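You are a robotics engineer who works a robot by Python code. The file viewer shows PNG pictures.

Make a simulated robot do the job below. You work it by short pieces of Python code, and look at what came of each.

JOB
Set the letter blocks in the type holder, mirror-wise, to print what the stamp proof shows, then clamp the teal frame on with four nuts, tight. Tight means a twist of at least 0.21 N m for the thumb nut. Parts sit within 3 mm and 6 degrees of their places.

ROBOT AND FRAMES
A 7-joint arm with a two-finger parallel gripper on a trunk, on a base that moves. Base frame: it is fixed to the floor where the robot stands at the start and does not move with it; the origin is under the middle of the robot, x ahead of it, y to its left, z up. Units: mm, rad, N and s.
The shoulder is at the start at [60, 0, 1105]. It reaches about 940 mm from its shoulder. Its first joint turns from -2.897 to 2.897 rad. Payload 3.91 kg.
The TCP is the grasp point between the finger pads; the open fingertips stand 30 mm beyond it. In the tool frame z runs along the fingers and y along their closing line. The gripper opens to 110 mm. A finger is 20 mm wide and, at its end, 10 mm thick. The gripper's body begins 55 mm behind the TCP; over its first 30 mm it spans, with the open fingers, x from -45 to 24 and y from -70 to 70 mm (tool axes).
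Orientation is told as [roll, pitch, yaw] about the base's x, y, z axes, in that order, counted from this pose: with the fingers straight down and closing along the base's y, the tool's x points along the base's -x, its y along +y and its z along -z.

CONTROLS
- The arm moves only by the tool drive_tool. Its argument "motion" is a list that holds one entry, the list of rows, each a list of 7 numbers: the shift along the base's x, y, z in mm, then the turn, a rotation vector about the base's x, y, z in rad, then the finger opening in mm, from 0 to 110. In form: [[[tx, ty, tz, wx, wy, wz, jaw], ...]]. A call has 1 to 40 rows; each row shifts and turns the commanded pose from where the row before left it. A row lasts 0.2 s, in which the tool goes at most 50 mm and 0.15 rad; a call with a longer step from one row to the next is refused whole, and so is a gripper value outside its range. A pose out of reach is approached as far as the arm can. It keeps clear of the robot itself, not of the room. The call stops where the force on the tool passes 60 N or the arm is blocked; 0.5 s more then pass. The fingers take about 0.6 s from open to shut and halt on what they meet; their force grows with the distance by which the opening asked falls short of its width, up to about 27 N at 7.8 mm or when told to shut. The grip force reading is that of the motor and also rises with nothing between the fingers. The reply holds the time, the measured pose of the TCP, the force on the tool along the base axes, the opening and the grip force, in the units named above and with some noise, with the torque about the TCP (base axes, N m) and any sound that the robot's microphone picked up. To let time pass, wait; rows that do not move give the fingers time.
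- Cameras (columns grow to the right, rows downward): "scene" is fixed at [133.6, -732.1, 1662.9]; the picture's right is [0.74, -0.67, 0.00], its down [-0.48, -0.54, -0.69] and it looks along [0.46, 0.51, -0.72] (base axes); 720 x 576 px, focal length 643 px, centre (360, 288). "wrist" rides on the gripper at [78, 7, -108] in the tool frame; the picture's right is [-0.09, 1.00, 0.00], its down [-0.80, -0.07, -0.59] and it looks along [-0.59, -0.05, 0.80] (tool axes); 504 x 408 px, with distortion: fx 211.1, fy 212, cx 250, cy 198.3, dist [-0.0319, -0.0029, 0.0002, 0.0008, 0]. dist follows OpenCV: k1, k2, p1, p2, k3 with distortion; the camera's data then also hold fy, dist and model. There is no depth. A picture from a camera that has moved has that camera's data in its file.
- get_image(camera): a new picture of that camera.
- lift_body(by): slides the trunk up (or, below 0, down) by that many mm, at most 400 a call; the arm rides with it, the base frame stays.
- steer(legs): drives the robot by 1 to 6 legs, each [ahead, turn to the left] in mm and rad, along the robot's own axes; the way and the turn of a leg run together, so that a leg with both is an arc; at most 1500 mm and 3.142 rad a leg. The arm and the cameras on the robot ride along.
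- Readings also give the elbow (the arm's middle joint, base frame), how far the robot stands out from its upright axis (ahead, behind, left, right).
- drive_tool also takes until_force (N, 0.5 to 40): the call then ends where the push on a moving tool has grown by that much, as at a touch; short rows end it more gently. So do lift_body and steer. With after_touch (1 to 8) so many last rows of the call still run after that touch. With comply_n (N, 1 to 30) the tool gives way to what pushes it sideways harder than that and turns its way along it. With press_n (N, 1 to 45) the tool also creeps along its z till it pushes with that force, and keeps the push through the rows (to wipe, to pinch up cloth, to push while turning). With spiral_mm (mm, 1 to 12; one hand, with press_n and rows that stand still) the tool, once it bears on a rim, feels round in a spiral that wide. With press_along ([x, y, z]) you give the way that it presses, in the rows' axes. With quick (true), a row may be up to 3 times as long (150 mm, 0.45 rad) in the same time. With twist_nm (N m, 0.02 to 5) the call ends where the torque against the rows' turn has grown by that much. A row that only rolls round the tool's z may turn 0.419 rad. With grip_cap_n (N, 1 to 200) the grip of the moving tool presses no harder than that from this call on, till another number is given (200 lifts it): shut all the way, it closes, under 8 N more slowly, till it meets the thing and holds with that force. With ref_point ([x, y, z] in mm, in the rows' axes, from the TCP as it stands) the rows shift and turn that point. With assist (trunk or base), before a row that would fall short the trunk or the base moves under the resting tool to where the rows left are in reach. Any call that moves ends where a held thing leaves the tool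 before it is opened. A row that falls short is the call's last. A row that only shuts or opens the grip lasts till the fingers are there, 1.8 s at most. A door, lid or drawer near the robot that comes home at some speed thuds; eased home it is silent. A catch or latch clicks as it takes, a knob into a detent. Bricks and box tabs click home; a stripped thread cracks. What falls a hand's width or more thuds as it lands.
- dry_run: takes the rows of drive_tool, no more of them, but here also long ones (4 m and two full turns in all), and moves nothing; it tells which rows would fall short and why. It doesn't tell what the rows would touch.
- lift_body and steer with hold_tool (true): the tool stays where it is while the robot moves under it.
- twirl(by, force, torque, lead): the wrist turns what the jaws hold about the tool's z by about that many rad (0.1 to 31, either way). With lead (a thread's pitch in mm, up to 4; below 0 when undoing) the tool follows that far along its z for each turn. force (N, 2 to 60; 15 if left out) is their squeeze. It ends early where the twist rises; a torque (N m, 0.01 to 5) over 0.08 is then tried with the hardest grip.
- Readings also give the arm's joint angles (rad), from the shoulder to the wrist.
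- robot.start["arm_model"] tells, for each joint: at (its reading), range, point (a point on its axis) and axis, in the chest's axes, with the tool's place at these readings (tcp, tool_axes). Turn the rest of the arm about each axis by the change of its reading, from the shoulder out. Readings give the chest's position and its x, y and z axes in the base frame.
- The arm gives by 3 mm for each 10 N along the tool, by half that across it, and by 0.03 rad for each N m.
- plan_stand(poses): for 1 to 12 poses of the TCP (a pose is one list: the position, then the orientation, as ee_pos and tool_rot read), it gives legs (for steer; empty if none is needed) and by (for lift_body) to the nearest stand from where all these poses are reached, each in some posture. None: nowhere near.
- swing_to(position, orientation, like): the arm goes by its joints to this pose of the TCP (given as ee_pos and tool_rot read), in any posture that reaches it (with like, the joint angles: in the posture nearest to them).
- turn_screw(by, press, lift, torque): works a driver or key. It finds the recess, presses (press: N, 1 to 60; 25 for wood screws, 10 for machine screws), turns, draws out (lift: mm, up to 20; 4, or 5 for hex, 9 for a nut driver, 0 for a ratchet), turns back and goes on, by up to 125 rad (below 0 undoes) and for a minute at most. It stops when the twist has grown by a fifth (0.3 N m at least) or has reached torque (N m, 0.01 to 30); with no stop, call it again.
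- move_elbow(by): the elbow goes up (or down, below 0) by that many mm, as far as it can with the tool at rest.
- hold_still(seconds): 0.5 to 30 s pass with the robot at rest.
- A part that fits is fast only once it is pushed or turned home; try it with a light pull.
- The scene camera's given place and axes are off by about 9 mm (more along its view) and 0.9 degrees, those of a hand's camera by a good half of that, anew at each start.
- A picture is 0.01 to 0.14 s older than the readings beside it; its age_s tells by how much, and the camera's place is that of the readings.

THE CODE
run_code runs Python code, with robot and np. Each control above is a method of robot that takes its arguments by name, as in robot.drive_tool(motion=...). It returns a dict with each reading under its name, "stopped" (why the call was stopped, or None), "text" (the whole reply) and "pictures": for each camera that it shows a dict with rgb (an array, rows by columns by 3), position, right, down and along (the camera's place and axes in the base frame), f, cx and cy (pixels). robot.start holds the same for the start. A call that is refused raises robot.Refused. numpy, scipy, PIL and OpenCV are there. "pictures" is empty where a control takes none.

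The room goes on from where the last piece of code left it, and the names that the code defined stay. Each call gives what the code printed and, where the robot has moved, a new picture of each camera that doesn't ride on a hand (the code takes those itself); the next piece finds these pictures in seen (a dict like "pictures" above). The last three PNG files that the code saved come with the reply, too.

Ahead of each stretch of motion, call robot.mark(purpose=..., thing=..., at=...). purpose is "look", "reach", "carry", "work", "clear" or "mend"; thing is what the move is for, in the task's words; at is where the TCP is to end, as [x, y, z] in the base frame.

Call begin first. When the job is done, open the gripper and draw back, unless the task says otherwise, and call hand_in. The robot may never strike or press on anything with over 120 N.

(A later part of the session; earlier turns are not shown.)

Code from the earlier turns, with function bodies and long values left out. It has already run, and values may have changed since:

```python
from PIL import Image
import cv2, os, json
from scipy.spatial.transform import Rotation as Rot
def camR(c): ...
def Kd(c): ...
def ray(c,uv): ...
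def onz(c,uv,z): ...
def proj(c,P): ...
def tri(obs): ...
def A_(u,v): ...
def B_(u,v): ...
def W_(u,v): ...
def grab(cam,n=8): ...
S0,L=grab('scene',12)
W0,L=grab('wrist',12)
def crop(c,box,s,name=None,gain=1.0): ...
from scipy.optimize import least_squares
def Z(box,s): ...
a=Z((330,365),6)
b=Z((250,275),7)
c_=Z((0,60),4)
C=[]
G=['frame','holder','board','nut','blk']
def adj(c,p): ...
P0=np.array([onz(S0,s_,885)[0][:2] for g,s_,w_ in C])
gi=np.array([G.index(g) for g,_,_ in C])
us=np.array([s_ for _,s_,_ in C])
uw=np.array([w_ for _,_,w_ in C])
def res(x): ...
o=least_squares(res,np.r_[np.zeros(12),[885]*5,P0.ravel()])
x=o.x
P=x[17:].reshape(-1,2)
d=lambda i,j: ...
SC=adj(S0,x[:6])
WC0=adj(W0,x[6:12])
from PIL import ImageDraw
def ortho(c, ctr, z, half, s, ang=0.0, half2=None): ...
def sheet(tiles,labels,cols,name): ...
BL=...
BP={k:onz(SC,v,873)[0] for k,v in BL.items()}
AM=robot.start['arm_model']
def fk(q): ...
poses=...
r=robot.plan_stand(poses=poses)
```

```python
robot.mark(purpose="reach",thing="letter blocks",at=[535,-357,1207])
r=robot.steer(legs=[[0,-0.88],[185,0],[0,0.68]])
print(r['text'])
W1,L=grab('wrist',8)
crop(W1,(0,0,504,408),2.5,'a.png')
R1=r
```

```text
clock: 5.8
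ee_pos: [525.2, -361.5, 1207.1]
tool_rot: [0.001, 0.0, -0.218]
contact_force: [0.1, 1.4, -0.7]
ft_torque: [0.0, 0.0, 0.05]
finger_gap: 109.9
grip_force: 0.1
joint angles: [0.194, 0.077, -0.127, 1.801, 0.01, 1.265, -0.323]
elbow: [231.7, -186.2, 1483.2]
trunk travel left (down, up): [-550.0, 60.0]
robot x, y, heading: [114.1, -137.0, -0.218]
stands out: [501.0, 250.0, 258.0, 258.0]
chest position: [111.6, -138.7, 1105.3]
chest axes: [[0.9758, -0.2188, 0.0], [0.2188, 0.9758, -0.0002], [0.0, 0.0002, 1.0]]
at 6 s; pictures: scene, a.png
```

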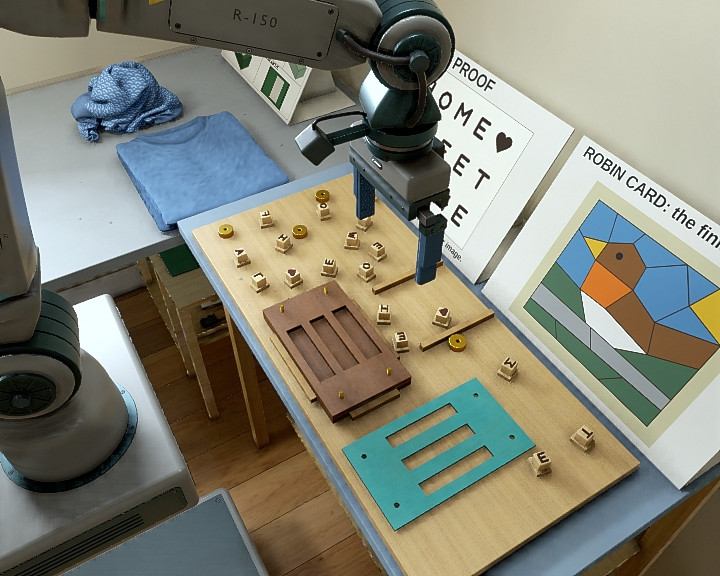

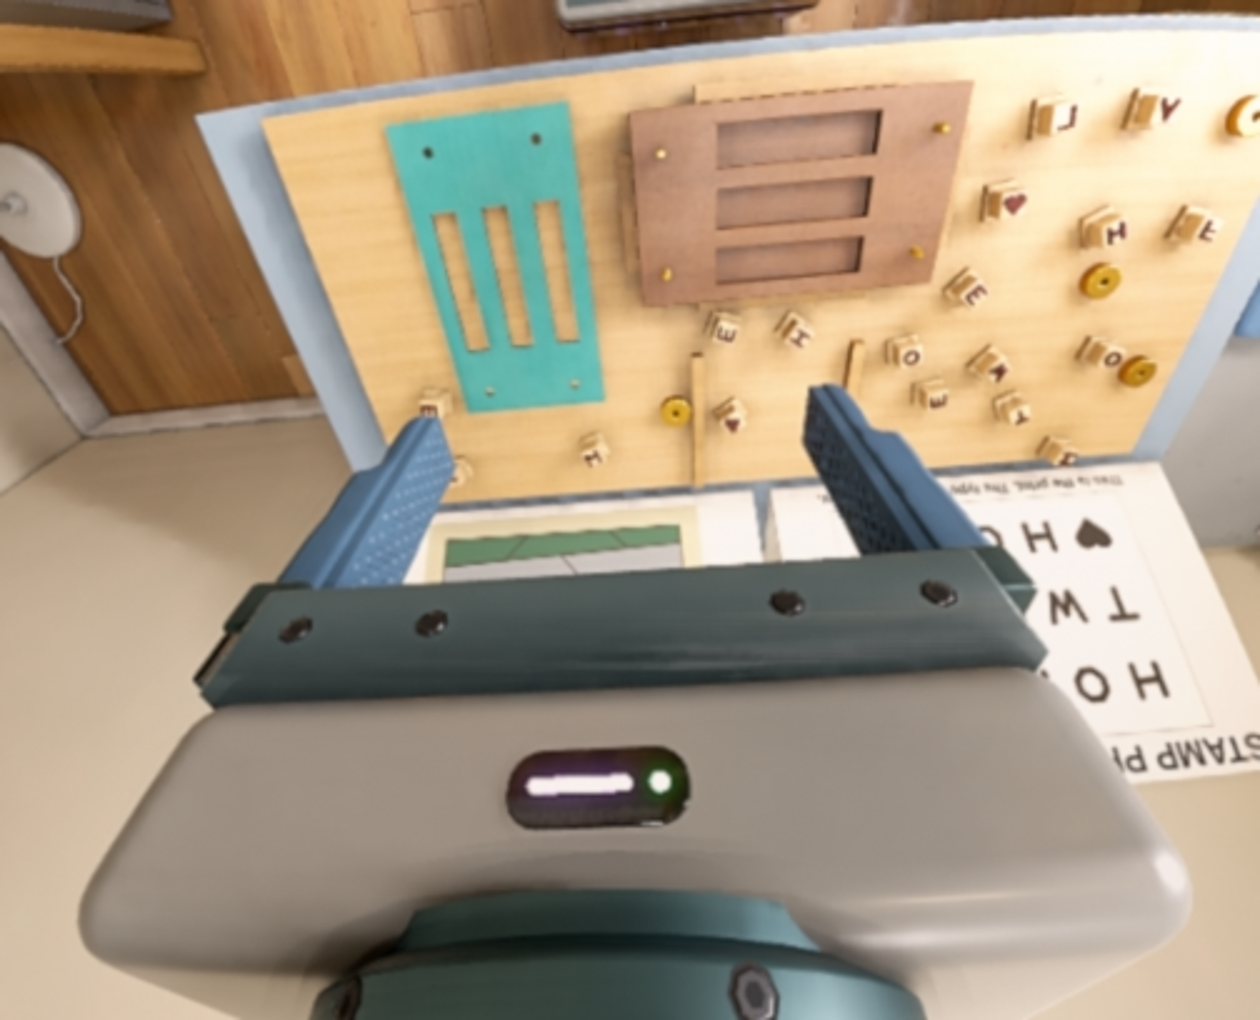

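```python
R0=np.diag([-1.,1,-1])
D=np.pi/180
def rpy(v): return Rot.from_euler('xyz',v)
class St: pass
st=St(); st.p=np.array(R1['ee_pos'],float); st.e=np.array([0,0,R1['tool_rot'][2]],float); st.jaw=110.; st.r=R1
def plan(wps,v=42.,w=0.135,blend=25.,p0=None,e0=None,j0=None,ease=True):
    """wps: list of (pos, yaw or [roll,pitch,yaw], jaw). Smooth rows through rounded corners."""
    X=[np.r_[st.p if p0 is None else p0,st.e if e0 is None else e0,st.jaw if j0 is None else j0]]
    for p,e,j in wps:
        e=[0,0,e] if np.isscalar(e) else e
        X.append(np.r_[p,e,X[-1][6] if j is None else j])
    X=np.array(X,float)
    pts=[X[0]]
    for i in range(1,len(X)-1):
        la=np.linalg.norm(X[i,:3]-X[i-1,:3]);lb=np.linalg.norm(X[i+1,:3]-X[i,:3])
        fa=min(blend/max(la,1e-6),.5);fb=min(blend/max(lb,1e-6),.5)
        A=X[i]+(X[i-1]-X[i])*fa;B=X[i]+(X[i+1]-X[i])*fb
        for t in np.linspace(0,1,12): pts.append((1-t)**2*A+2*t*(1-t)*X[i]+t*t*B)
    pts.append(X[-1]);pts=np.array(pts)
    dp=np.diff(pts,axis=0)
    ds=np.maximum(np.linalg.norm(dp[:,:3],axis=1)/v,np.linalg.norm(dp[:,3:6],axis=1)/w)+1e-9
    s=np.r_[0,np.cumsum(ds)];T=s[-1]
    if ease:
        n=max(2,int(np.ceil(T+1.7)))
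        k=np.arange(n)+.5; wt=np.minimum(1,np.minimum((k+.2)/1.6,(n-k)/2.2))
        while T/wt.sum()*wt.max()>1.03:
            n+=1;k=np.arange(n)+.5; wt=np.minimum(1,np.minimum((k+.2)/1.6,(n-k)/2.2))
    else:
        n=max(1,int(np.ceil(T)));wt=np.ones(n)
    u=np.r_[0,np.cumsum(wt)]/wt.sum()*T
    Y=np.array([np.interp(u,s,pts[:,i]) for i in range(7)]).T
    rows=[]
    for a_,b_ in zip(Y[:-1],Y[1:]):
        rv=(rpy(b_[3:6])*rpy(a_[3:6]).inv()).as_rotvec()
        rows.append([float(t) for t in np.r_[b_[:3]-a_[:3],rv,np.clip(b_[6],0,110)]])
    return rows,Y
LOG=[]
def brief(r):
    return 'ee %s rot %s F %s T %s gap %.1f grip %.1f stop %s'%(r['ee_pos'],r['tool_rot'],r['contact_force'],r['ft_torque'],r['finger_gap'],r['grip_force'],r['stopped'])
def run(rows,end,quiet=False,**kw):
    r=robot.drive_tool(motion=[rows],**kw); st.r=r; LOG.append(r['text'])
    if r['stopped'] is None:
        st.p=np.array(end[:3]);st.e=np.array(end[3:6])
    else:
        e=np.array(r['tool_rot'],float); e[2]+=2*np.pi*np.round((end[5]-e[2])/2/np.pi)
        st.p=np.array(r['ee_pos'],float);st.e=e
    st.jaw=rows[-1][6]
    if not quiet: print(brief(r),'| err',(np.array(r['ee_pos'])-end[:3]).round(1))
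    if 'sound' in r['text'] or 'heard' in r['text']: print(r['text'])
    return r
def go(wps,v=42.,w=0.135,blend=25.,ease=True,**kw):
    rows,Y=plan(wps,v,w,blend,ease=ease)
    assert len(rows)<=40,len(rows)
    return run(rows,Y[-1],**kw)
VIEWS={'W0':W0,'W1':W1}
W0['r']=robot.start;W1['r']=R1
def look(name,n=4):
    c,L=grab('wrist',n); c['r']=st.r; c['cmd']=np.r_[st.p,st.e]; VIEWS[name]=c; return c
robot.mark(purpose="reach",thing="letter block H",at=[644,-248,886])
r=go([((615,-270,1010),-38*D,50)])
print(r['text'])
c=look('W2',8); crop(c,(0,0,504,260),3,'a.png')
```

```text
ee [616.3, -272.6, 1009.5] rot [0.0, -0.002, -0.669] F [-0.2, -0.4, 0.1] T [0.0, -0.01, -0.02] gap 50.5 grip 0.0 stop None | err [ 1.3 -2.6 -0.5]
clock: 8.1
ee_pos: [616.3, -272.6, 1009.5]
tool_rot: [0.0, -0.002, -0.669]
contact_force: [-0.2, -0.4, 0.1]
ft_torque: [0.0, -0.01, -0.02]
finger_gap: 50.5
grip_force: 0.0
joint angles: [-0.03, 0.417, -0.084, 1.948, 0.047, 0.777, 0.368]
elbow: [353.7, -193.0, 1438.5]
joints allow a turn about the tool's z of: [3.491, -4.363]
trunk travel left (down, up): [-550.0, 60.0]
robot x, y, heading: [114.0, -137.0, -0.22]
stands out: [570.0, 250.0, 258.0, 258.0]
chest position: [111.5, -138.8, 1105.3]
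chest axes: [[0.9756, -0.2193, 0.0], [0.2193, 0.9756, -0.0001], [0.0, 0.0001, 1.0]]
at 8 s; pictures: scene, a.png
```

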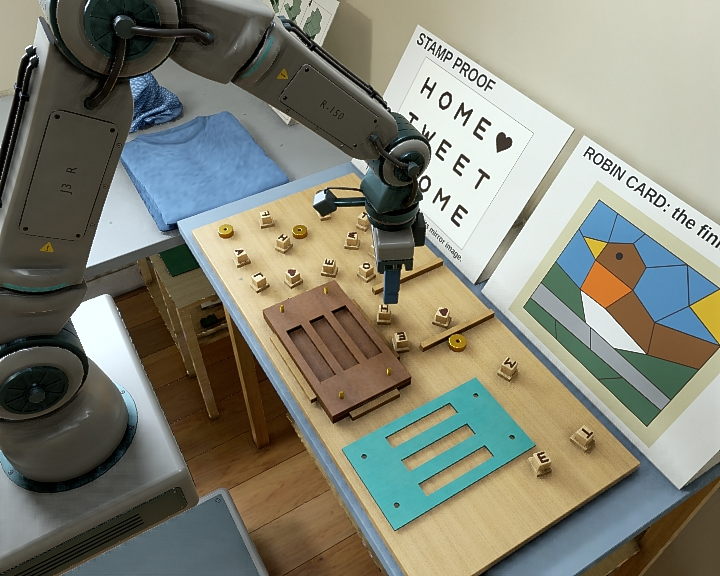

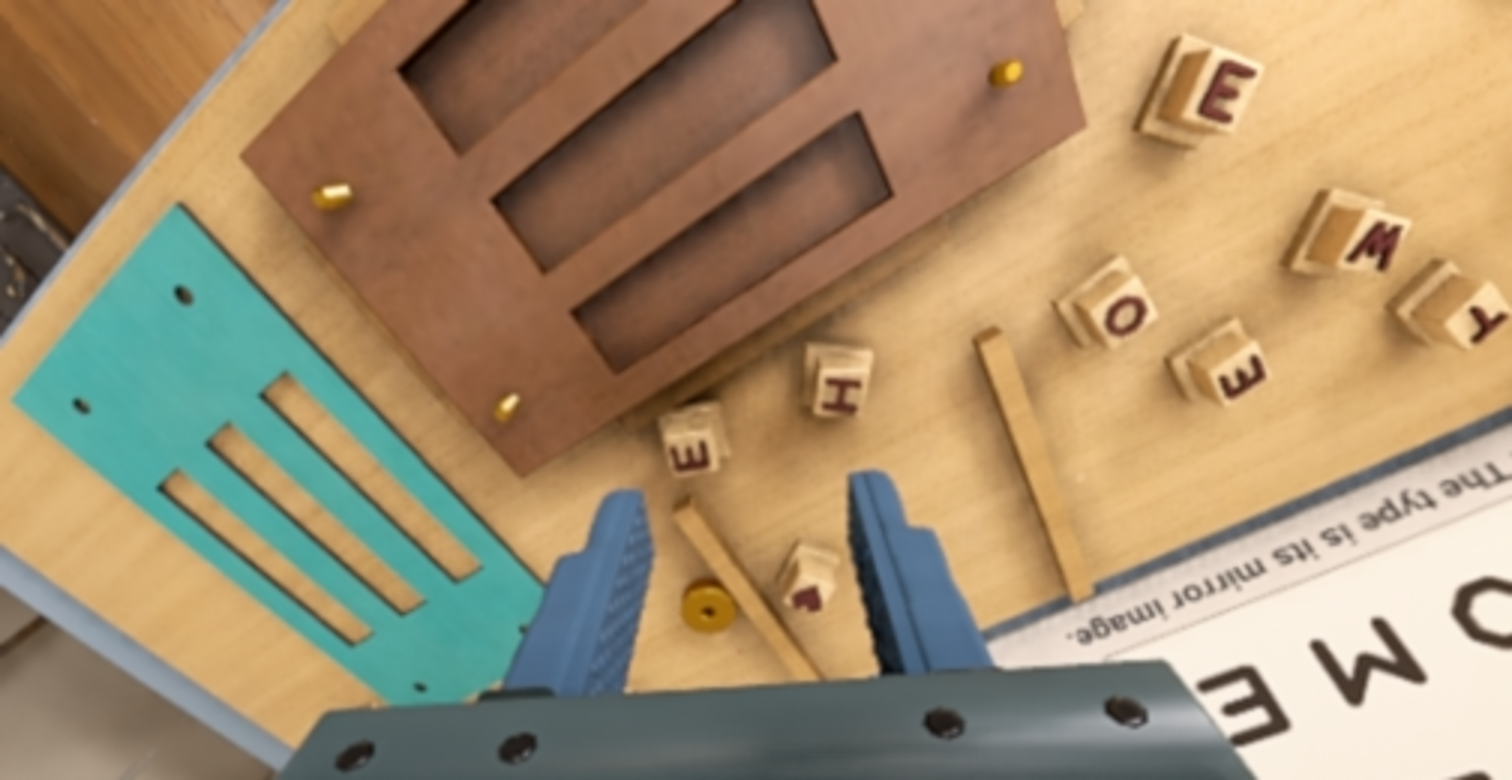

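```python
from scipy.ndimage import map_coordinates, gaussian_filter
def adjc(c,p):
    # correction in the camera's own axes
    d=dict(c);Rc=camR(c).T
    d['position']=np.array(c['position'])+Rc@p[:3]
    Rn=Rc@Rot.from_rotvec(p[3:6]).as_matrix()
    d['right'],d['down'],d['along']=Rn.T
    return d
def rect(cx,cy,a,b): return np.array([[cx-a/2,cy-b/2],[cx+a/2,cy-b/2],[cx+a/2,cy+b/2],[cx-a/2,cy+b/2]])
def place2(P,x,y,t,z):
    c,s=np.cos(t),np.sin(t);P=np.asarray(P,float).reshape(-1,np.shape(P)[-1])
    return np.c_[x+c*P[:,0]-s*P[:,1],y+s*P[:,0]+c*P[:,1],z+(P[:,2] if P.shape[1]>2 else 0*P[:,0])]
# params
PR=dict(hx=539.8,hy=-240.3,ht=-12.1*D,hz=867.5,hW=135.5,hL=236.,sw=27.1,sl=115.3,sp=41.1,
        fx=531.,fy=-472.5,ft=(-12.2+90)*D,fz=850.3,fW=135.5,fL=236.,ww=20.4,wl=113.7)
def model_edges(q):
    E=[]
    for nm,R_,pose in [('ho',rect(0,0,q['hW'],q['hL']),'h')]+[('hs',rect(i*q['sp'],0,q['sw'],q['sl']),'h') for i in(-1,0,1)]+[('fo',rect(0,0,q['hW'],q['hL']),'f')]+[('fw',rect(i*q['sp'],0,q['ww'],q['wl']),'f') for i in(-1,0,1)]:
        P=place2(R_,q[pose+'x'],q[pose+'y'],q[pose+'t'],q[pose+'z'])
        for i in range(4): E.append((nm,P[i],P[(i+1)%4]))
    return E
def overlay(c,segs,box,s,name=None,col=(255,0,0)):
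    im=crop(c,box,s);d=ImageDraw.Draw(im)
    for sg in segs:
        A,B=sg[-2],sg[-1]
        P=A+(B-A)*np.linspace(0,1,8)[:,None]
        if ((P-c['position'])@c['along']).min()<10: continue
        u=(proj(c,P)+.5-box[:2])*s
        d.line([tuple(t) for t in u],fill=col,width=1)
    if name: im.save(name)
    return im
# start values
def tocam(c,cadj):
    Rc=camR(c).T; return np.r_[Rc.T@(cadj['position']-c['position']),Rot.from_matrix(Rc.T@camR(cadj).T).as_rotvec()]
dS=tocam(S0,SC);dW=tocam(W0,WC0)
overlay(adjc(VIEWS['W2'],dW),model_edges(PR),(0,0,400,240),3.5,'a.png')
overlay(adjc(VIEWS['W1'],dW),model_edges(PR),(130,10,420,190),5,'b.png')
for k,c in VIEWS.items():
    Rt=rpy(c['r']['tool_rot']).as_matrix()@R0
    print(k,Rt.T@(c['position']-c['r']['ee_pos']),(camR(c)@Rt).round(4).tolist())
```

```text
W0 [  78.79    7.9  -109.08] [[-0.0881, 0.9961, 0.0004], [-0.8024, -0.0707, -0.5926], [-0.5904, -0.0525, 0.8055]]
W1 [  77.78    6.74 -108.59] [[-0.091, 0.9958, 0.0012], [-0.8006, -0.0724, -0.5947], [-0.5921, -0.055, 0.8039]]
W2 [  78.62    6.51 -108.16] [[-0.0896, 0.996, 0.0003], [-0.8009, -0.0718, -0.5945], [-0.5921, -0.0535, 0.8041]]
at 8 s; pictures: a.png, b.png
```

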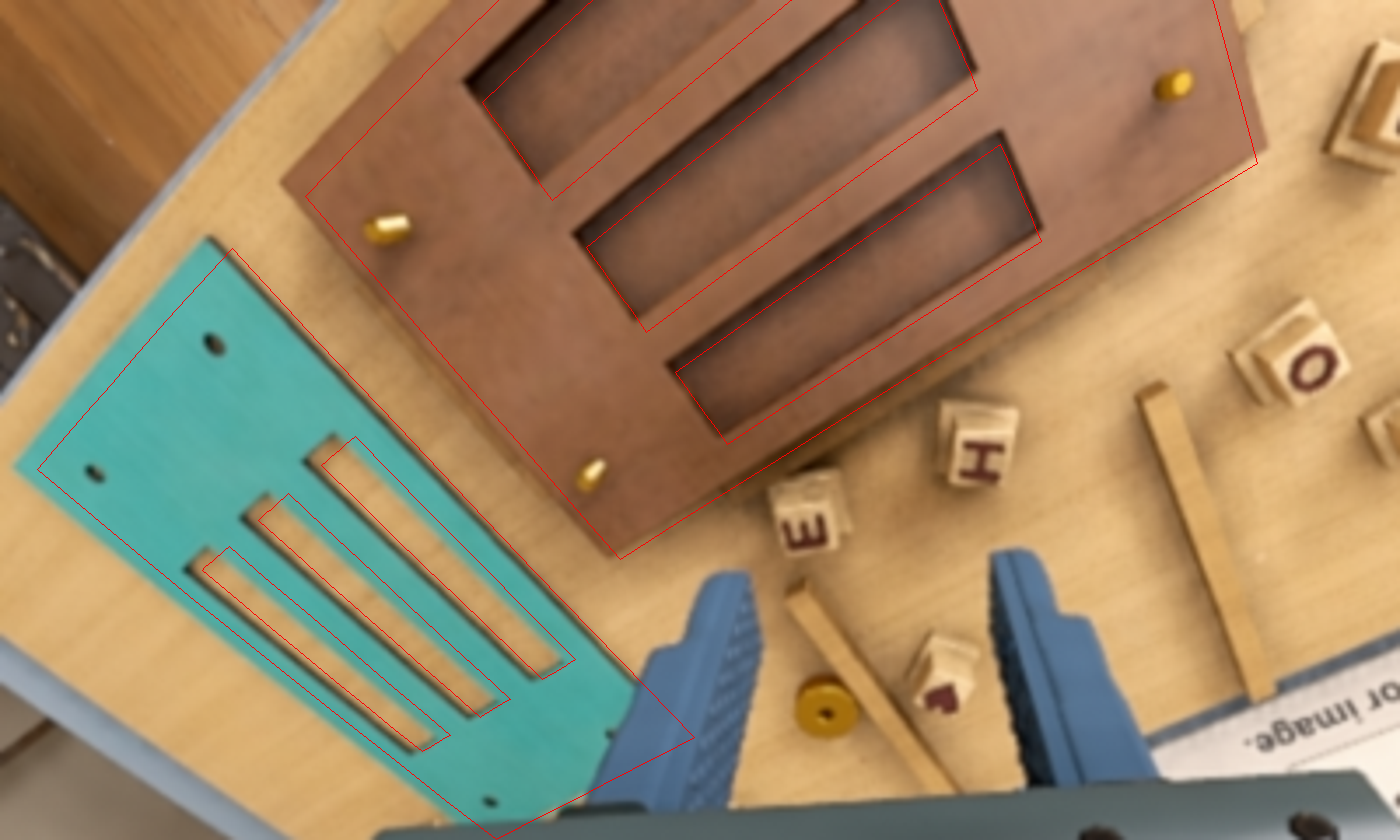

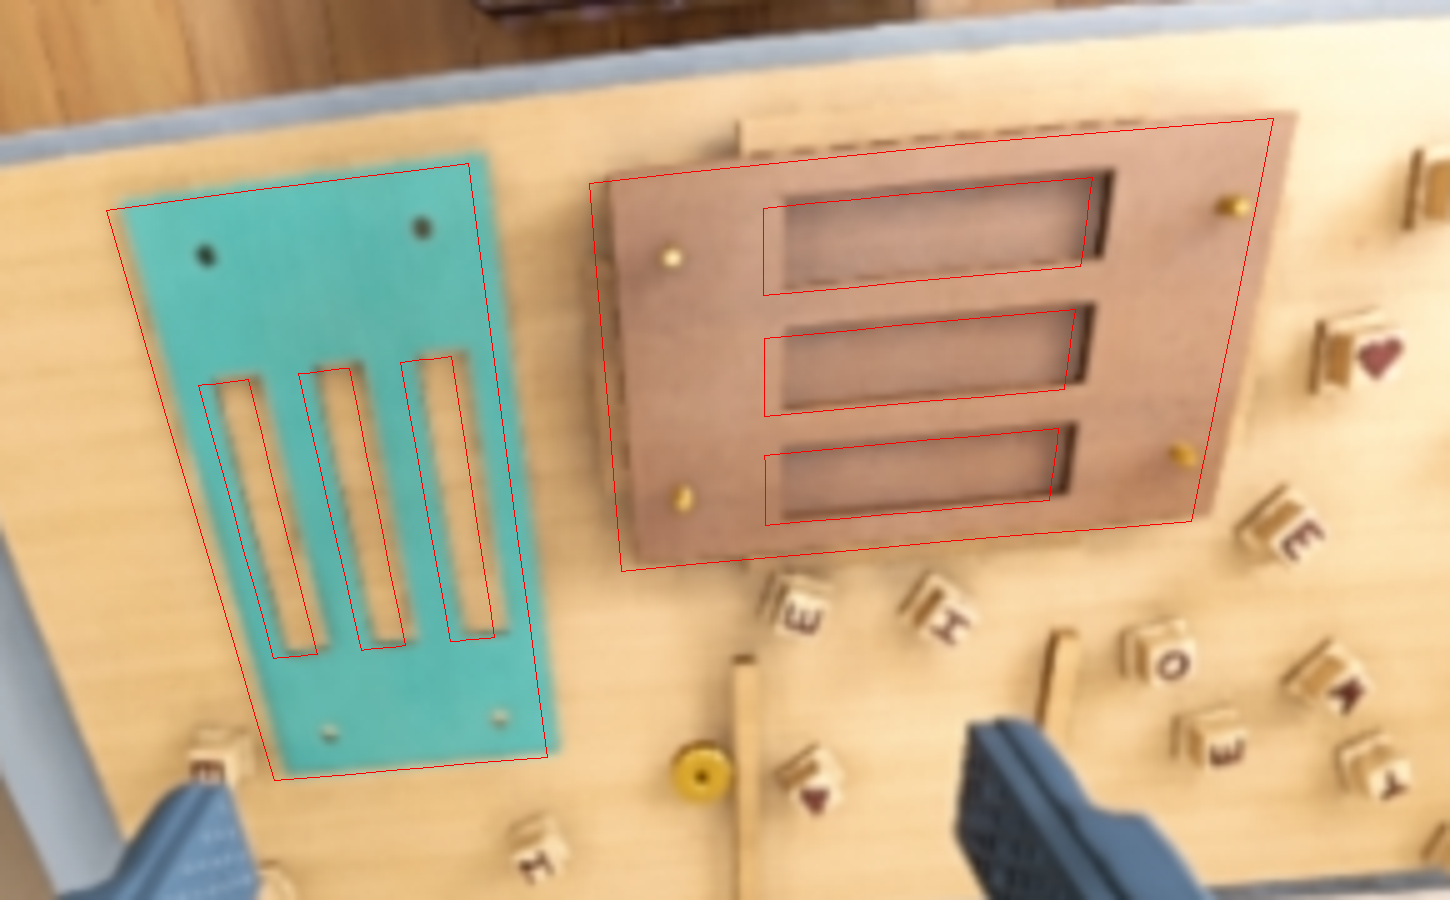

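```python
def corners(q):
    # names: N/F (near/far) + R/L
    out={}
    P=place2(rect(0,0,q['hW'],q['hL']),q['hx'],q['hy'],q['ht'],q['hz'])
    for n,p in zip(['NR','FR','FL','NL'],P): out['h'+n]=p
    for i in(-1,0,1):
        P=place2(rect(i*q['sp'],0,q['sw'],q['sl']),q['hx'],q['hy'],q['ht'],q['hz'])
        for n,p in zip(['NR','FR','FL','NL'],P): out['s%d'%(i+2)+n]=p
    P=place2(rect(0,0,q['hW'],q['hL']),q['fx'],q['fy'],q['ft'],q['fz'])
    for n,p in zip(['FR','FL','NL','NR'],P): out['f'+n]=p
    return out
z2=Z((0,0),3.5);z1=Z((130,10),5)
OBS=[]
for n,uv in dict(hNR=(281,182),hFR=(610,555),hFL=(1268,146),s1NR=(463,79),s1FR=(540,183),s2NR=(571,236),s2FR=(636,319),s2FL=(977,69),s3NR=(665,364),s3FR=(722,437),s3FL=(1043,229),s3NL=(1003,129),fNL=(207,237),fNR=(14,467)).items(): OBS.append(('W2',n,z2(*uv)))
for n,uv in dict(hNR=(609,177),hFR=(637,563),hFL=(1211,514),hNL=(1297,111),fNL=(488,152),fNR=(121,200),fFR=(286,772),fFL=(562,750)).items(): OBS.append(('W1',n,z1(*uv)))
nm=['fNL','fNR','fFR','fFL']+[None]*16+['hNL','hFL','hFR','hNR']+[s+k for s in('s1','s2','s3') for k in('NL','FL','FR','NR')]
for n,(g,s_,w_) in zip(nm,C):
    if n: OBS+= [('S',n,s_),('W0',n,w_)]
CAL=dict(dS=dS.copy(),dW=dW.copy(),dv={})
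def cam(name,cal=None):
    cal=cal or CAL
    if name=='S': return adjc(S0,cal['dS'])
    return adjc(VIEWS[name],cal['dW']+cal['dv'].get(name,0))
def solve(resf,keys,views,sig={},freeS=True):
    def unpack(x):
        q=dict(PR);q.update(zip(keys,x[:len(keys)]));y=x[len(keys):]
        return q,dict(dS=y[:6],dW=y[6:12],dv={**CAL['dv'],**{v:y[12+6*i:18+6*i] for i,v in enumerate(views)}})
    def f(x):
        q,cal=unpack(x)
        pr=[cal['dS']/np.r_[5,5,9,[.01]*3],cal['dW']/np.r_[3,3,5,[.006]*3]]
        for v in views:
            s=sig.get(v,(.3,.0008)); pr.append(cal['dv'][v]/np.r_[[s[0]]*3,[s[1]]*3])
        return np.concatenate([resf(q,cal)]+pr)
    x0=np.r_[[PR[k] for k in keys],CAL['dS'],CAL['dW'],np.concatenate([CAL['dv'].get(v,np.zeros(6)) for v in views])]
    o=least_squares(f,x0,x_scale='jac')
    q,cal=unpack(o.x);PR.update(q);CAL.update(cal)
    cov=np.linalg.inv(o.jac.T@o.jac);sd=np.sqrt(np.diag(cov))
    return o,sd
def report(keys,sd):
    print({k:(round(float(PR[k]/(D if k in('ht','ft') else 1)),2),round(float(s/(D if k in('ht','ft') else 1)),2)) for k,s in zip(keys,sd)})
    n=len(keys)
    print('dS',CAL['dS'][:3],CAL['dS'][3:]/D,'dW',CAL['dW'][:3],CAL['dW'][3:]/D,'sd',sd[n+6:n+9],sd[n+9:n+12]/D)
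    for v,d_ in CAL['dv'].items(): print(v,d_[:3],d_[3:]/D)
def rp(q,cal):
    co=corners(q);cs={v:cam(v,cal) for v in set(o[0] for o in OBS)}
    return np.concatenate([(proj(cs[v],co[n])[0]-uv)/.4 for v,n,uv in OBS])
keys=['hx','hy','ht','hz','hW','hL','sw','sl','sp','fx','fy','ft','fz']
o,sd=solve(rp,keys,['W0','W1','W2'],{'W0':(2,.003)});report(keys,sd);print(np.sqrt(np.mean(o.fun**2)))
overlay(cam('W2'),model_edges(PR),(0,0,400,240),3.5,'a.png')
```

```text
{'hx': (533.44, 1.8), 'hy': (-237.22, 1.9), 'ht': (-12.04, 0.23), 'hz': (884.48, 3.63), 'hW': (131.06, 0.51), 'hL': (229.2, 0.86), 'sw': (26.26, 0.2), 'sl': (111.47, 0.48), 'sp': (40.04, 0.19), 'fx': (525.44, 1.63), 'fy': (-462.74, 1.65), 'ft': (78.05, 0.24), 'fz': (867.72, 3.66)}
dS [-1.13 -4.61 19.63] [-0.28  0.53  0.84] dW [-1.91 -2.14 -5.86] [ 0.02  0.33 -0.3 ] sd [1.8  2.45 3.38] [0.16 0.17 0.2 ]
W0 [ 0.28  0.51 -0.35] [ 0.03  0.06 -0.02]
W1 [-0.08 -0.02 -0.04] [ 0.   -0.01 -0.02]
W2 [ 0.06 -0.01  0.02] [-0.    0.01  0.01]
0.7894335112117794
at 8 s; pictures: a.png
```

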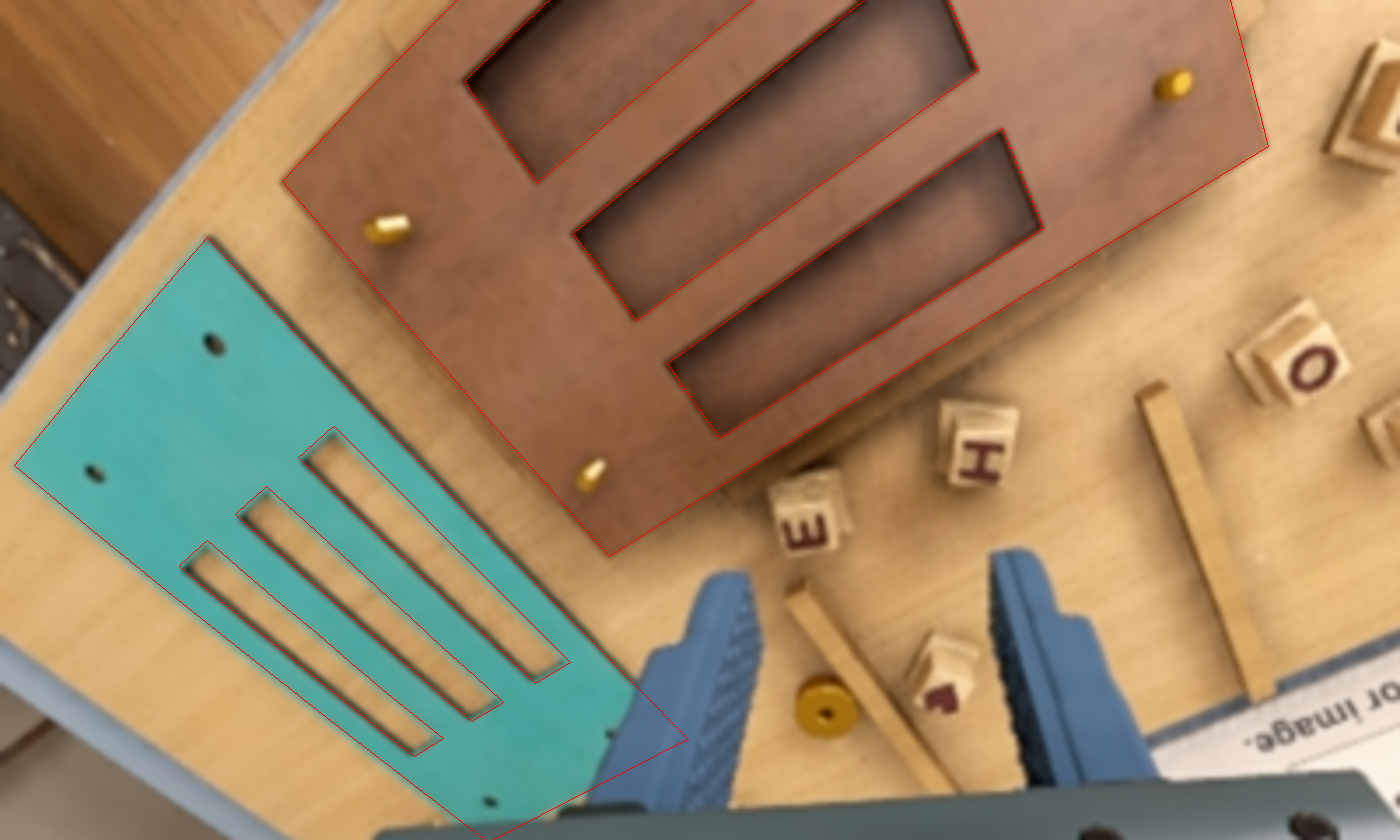

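```python
def toolpose(c):
    # noise-light tool pose from the reported camera pose and nominal mount
    Rt=camR(c).T@MR; return np.array(c['position'])-Rt@MP,Rt
Ms=[];Rs=[]
for k,c in VIEWS.items():
    Rt=rpy(c['r']['tool_rot']).as_matrix()@R0
    Ms.append(Rt.T@(c['position']-c['r']['ee_pos']));Rs.append(Rot.from_matrix(camR(c)@Rt))
MP=np.mean(Ms,0);MR=Rot.concatenate(Rs).mean().as_matrix()
print(MP,MR)
def finger_segs(name,gap):
    p,Rt=toolpose(VIEWS[name]);S=[]
    for s in(-1,1):
        y=s*gap/2
        for A,B in [((10,y,30),(-10,y,30)),((10,y,30),(10,y,-20)),((-10,y,30),(-10,y,-20)),((10,y,30),(10,y+s*10,30)),((10,y+s*10,30),(10,y+s*10,10))]:
            S.append((p+Rt@np.array(A,float),p+Rt@np.array(B,float)))
    return S
overlay(cam('W2'),finger_segs('W2',50.5),(160,145,345,240),8,'a.png')
overlay(cam('W1'),finger_segs('W1',109.9),(100,140,410,250),5,'b.png')
```

```text
[  78.39    7.05 -108.61] [[-0.09  1.    0.  ]
 [-0.8  -0.07 -0.59]
 [-0.59 -0.05  0.8 ]]
at 8 s; pictures: a.png, b.png
```

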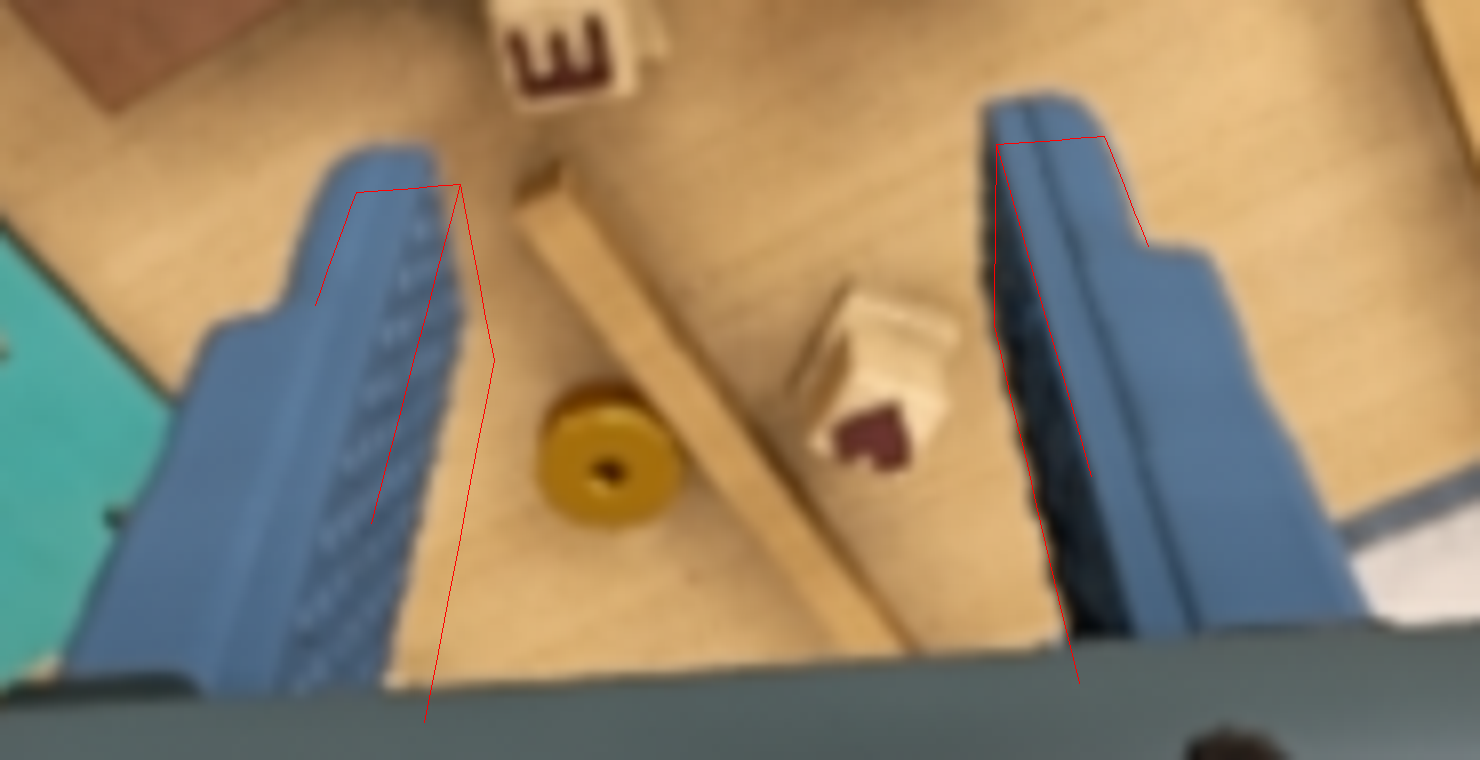

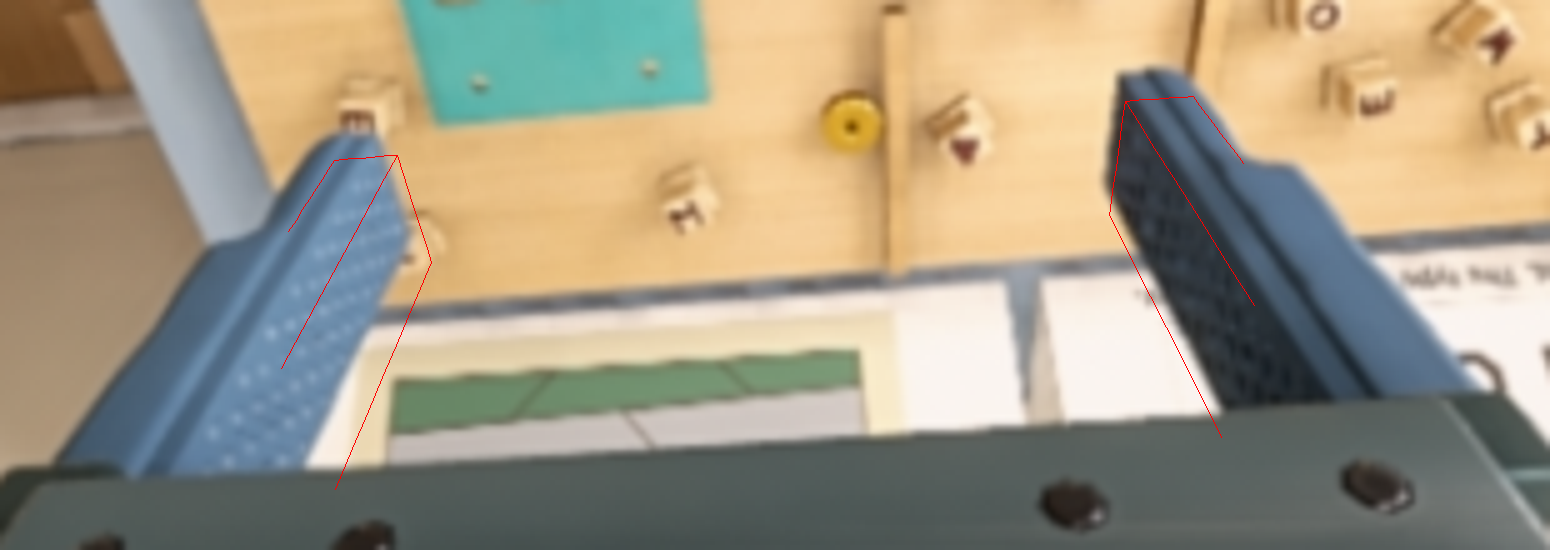

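```python
za=Z((160,145),8);zb=Z((100,140),5)
FOBS=[('W2',50.5,-1,1,za(432,143)),('W2',50.5,-1,-1,za(463,315)),('W2',50.5,1,1,za(983,99)),('W2',50.5,1,-1,za(982,282)),
('W1',109.9,-1,1,zb(376,130)),('W1',109.9,-1,-1,zb(408,237)),('W1',109.9,1,1,zb(1120,72)),('W1',109.9,1,-1,zb(1106,185))]
PR.update(tw=10.,tz=30.,tg=0.)
def toolcam(cal=None):
    cal=cal or CAL
    c=dict(W0);c['position']=MP.copy();c['right'],c['down'],c['along']=MR
    return adjc(c,cal['dW'])
def rf(q,cal):
    c=toolcam(cal)
    return np.r_[np.concatenate([(proj(c,[sx*q['tw'],sy*(g/2+q['tg']),q['tz']])[0]-uv)/.5 for _,g,sy,sx,uv in FOBS]),(q['tw']-10)/.7,(q['tz']-30)/.5,q['tg']/.4]
keys=['hx','hy','ht','hz','hW','hL','sw','sl','sp','fx','fy','ft','fz','tw','tz','tg']
o,sd=solve(lambda q,c:np.r_[rp(q,c),rf(q,c)],keys,['W0','W1','W2'],{'W0':(2,.003)});report(keys,sd);print(np.sqrt(np.mean(o.fun**2)),rf(PR,CAL))
```

```text
{'hx': (538.43, 0.6), 'hy': (-238.64, 0.56), 'ht': (-12.25, 0.15), 'hz': (885.32, 1.28), 'hW': (130.59, 0.44), 'hL': (228.21, 0.71), 'sw': (26.16, 0.2), 'sl': (110.97, 0.41), 'sp': (39.88, 0.17), 'fx': (529.52, 0.8), 'fy': (-463.27, 0.8), 'ft': (77.83, 0.17), 'fz': (869.11, 1.36), 'tw': (9.57, 0.16), 'tz': (30.04, 0.5), 'tg': (0.31, 0.27)}
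dS [ 0.06 -6.17 24.53] [-0.26  0.74  0.95] dW [ 0.97  1.7  -2.54] [ 0.05  0.05 -0.23] sd [0.38 0.5  1.11] [0.13 0.12 0.13]
W0 [-1.68  0.89  1.15] [0.   0.04 0.  ]
W1 [-0.23 -0.01 -0.01] [-0.   -0.03 -0.03]
W2 [ 0.19 -0.1  -0.09] [0.01 0.03 0.03]
0.7912521421003644 [-0.39  0.05  0.83  0.52  0.07  0.25  0.12 -0.57 -0.44  0.04  0.67 -0.24 -0.12 -0.02 -0.27  0.42 -0.62  0.07  0.78]
at 8 s; pictures: none, as the robot has not moved
```

```python
z3=Z((0,0),3)
for k,uv in dict(H2=z3(844,396),O2=z3(1127,316),E3=z3(690,456),E2=z3(1226,93),E1=z3(1243,377)).items():
    print(k,*tri([(cam('S'),BL[k]),(cam('W2'),uv)]))
BP={k:onz(cam('S'),v,893.5)[0] for k,v in BL.items()}
for k,v in BP.items(): print(k,v)
crop(VIEWS['W2'],(205,105,305,170),14,'a.png')
crop(VIEWS['W2'],(340,0,504,140),8,'b.png')
```

```text
H2 [ 639.19 -246.88  891.46] [0.53, 0.53]
O2 [ 684.06 -157.97  891.13] [0.16, 0.16]
E3 [ 617.22 -305.06  892.  ] [0.06, 0.06]
E2 [ 645.14 -107.74  890.28] [0.04, 0.04]
E1 [ 732.78 -135.2   891.59] [0.32, 0.32]
F [642.76  65.72 893.5 ]
O1 [733.56   9.57 893.5 ]
Mfar [833.   -12.28 893.5 ]
T1 [771.78 -62.93 893.5 ]
H1 [624.61  -6.22 893.5 ]
MW [717.9  -87.06 893.5 ]
E1 [ 730.9 -136.8  893.5]
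A [548.02  14.95 893.5 ]
L [536.72 -53.29 893.5 ]
h1 [581.86 -85.43 893.5 ]
E2 [ 643.   -110.29  893.5 ]
O2 [ 682.21 -159.71  893.5 ]
H2 [ 637.29 -248.08  893.5 ]
E3 [ 616.36 -305.88  893.5 ]
h2 [ 700.09 -316.7   893.5 ]
Mr [ 695.82 -450.08  893.5 ]
T2 [ 678.24 -592.82  893.5 ]
E4 [ 604.69 -574.23  893.5 ]
at 8 s; pictures: a.png, b.png
```

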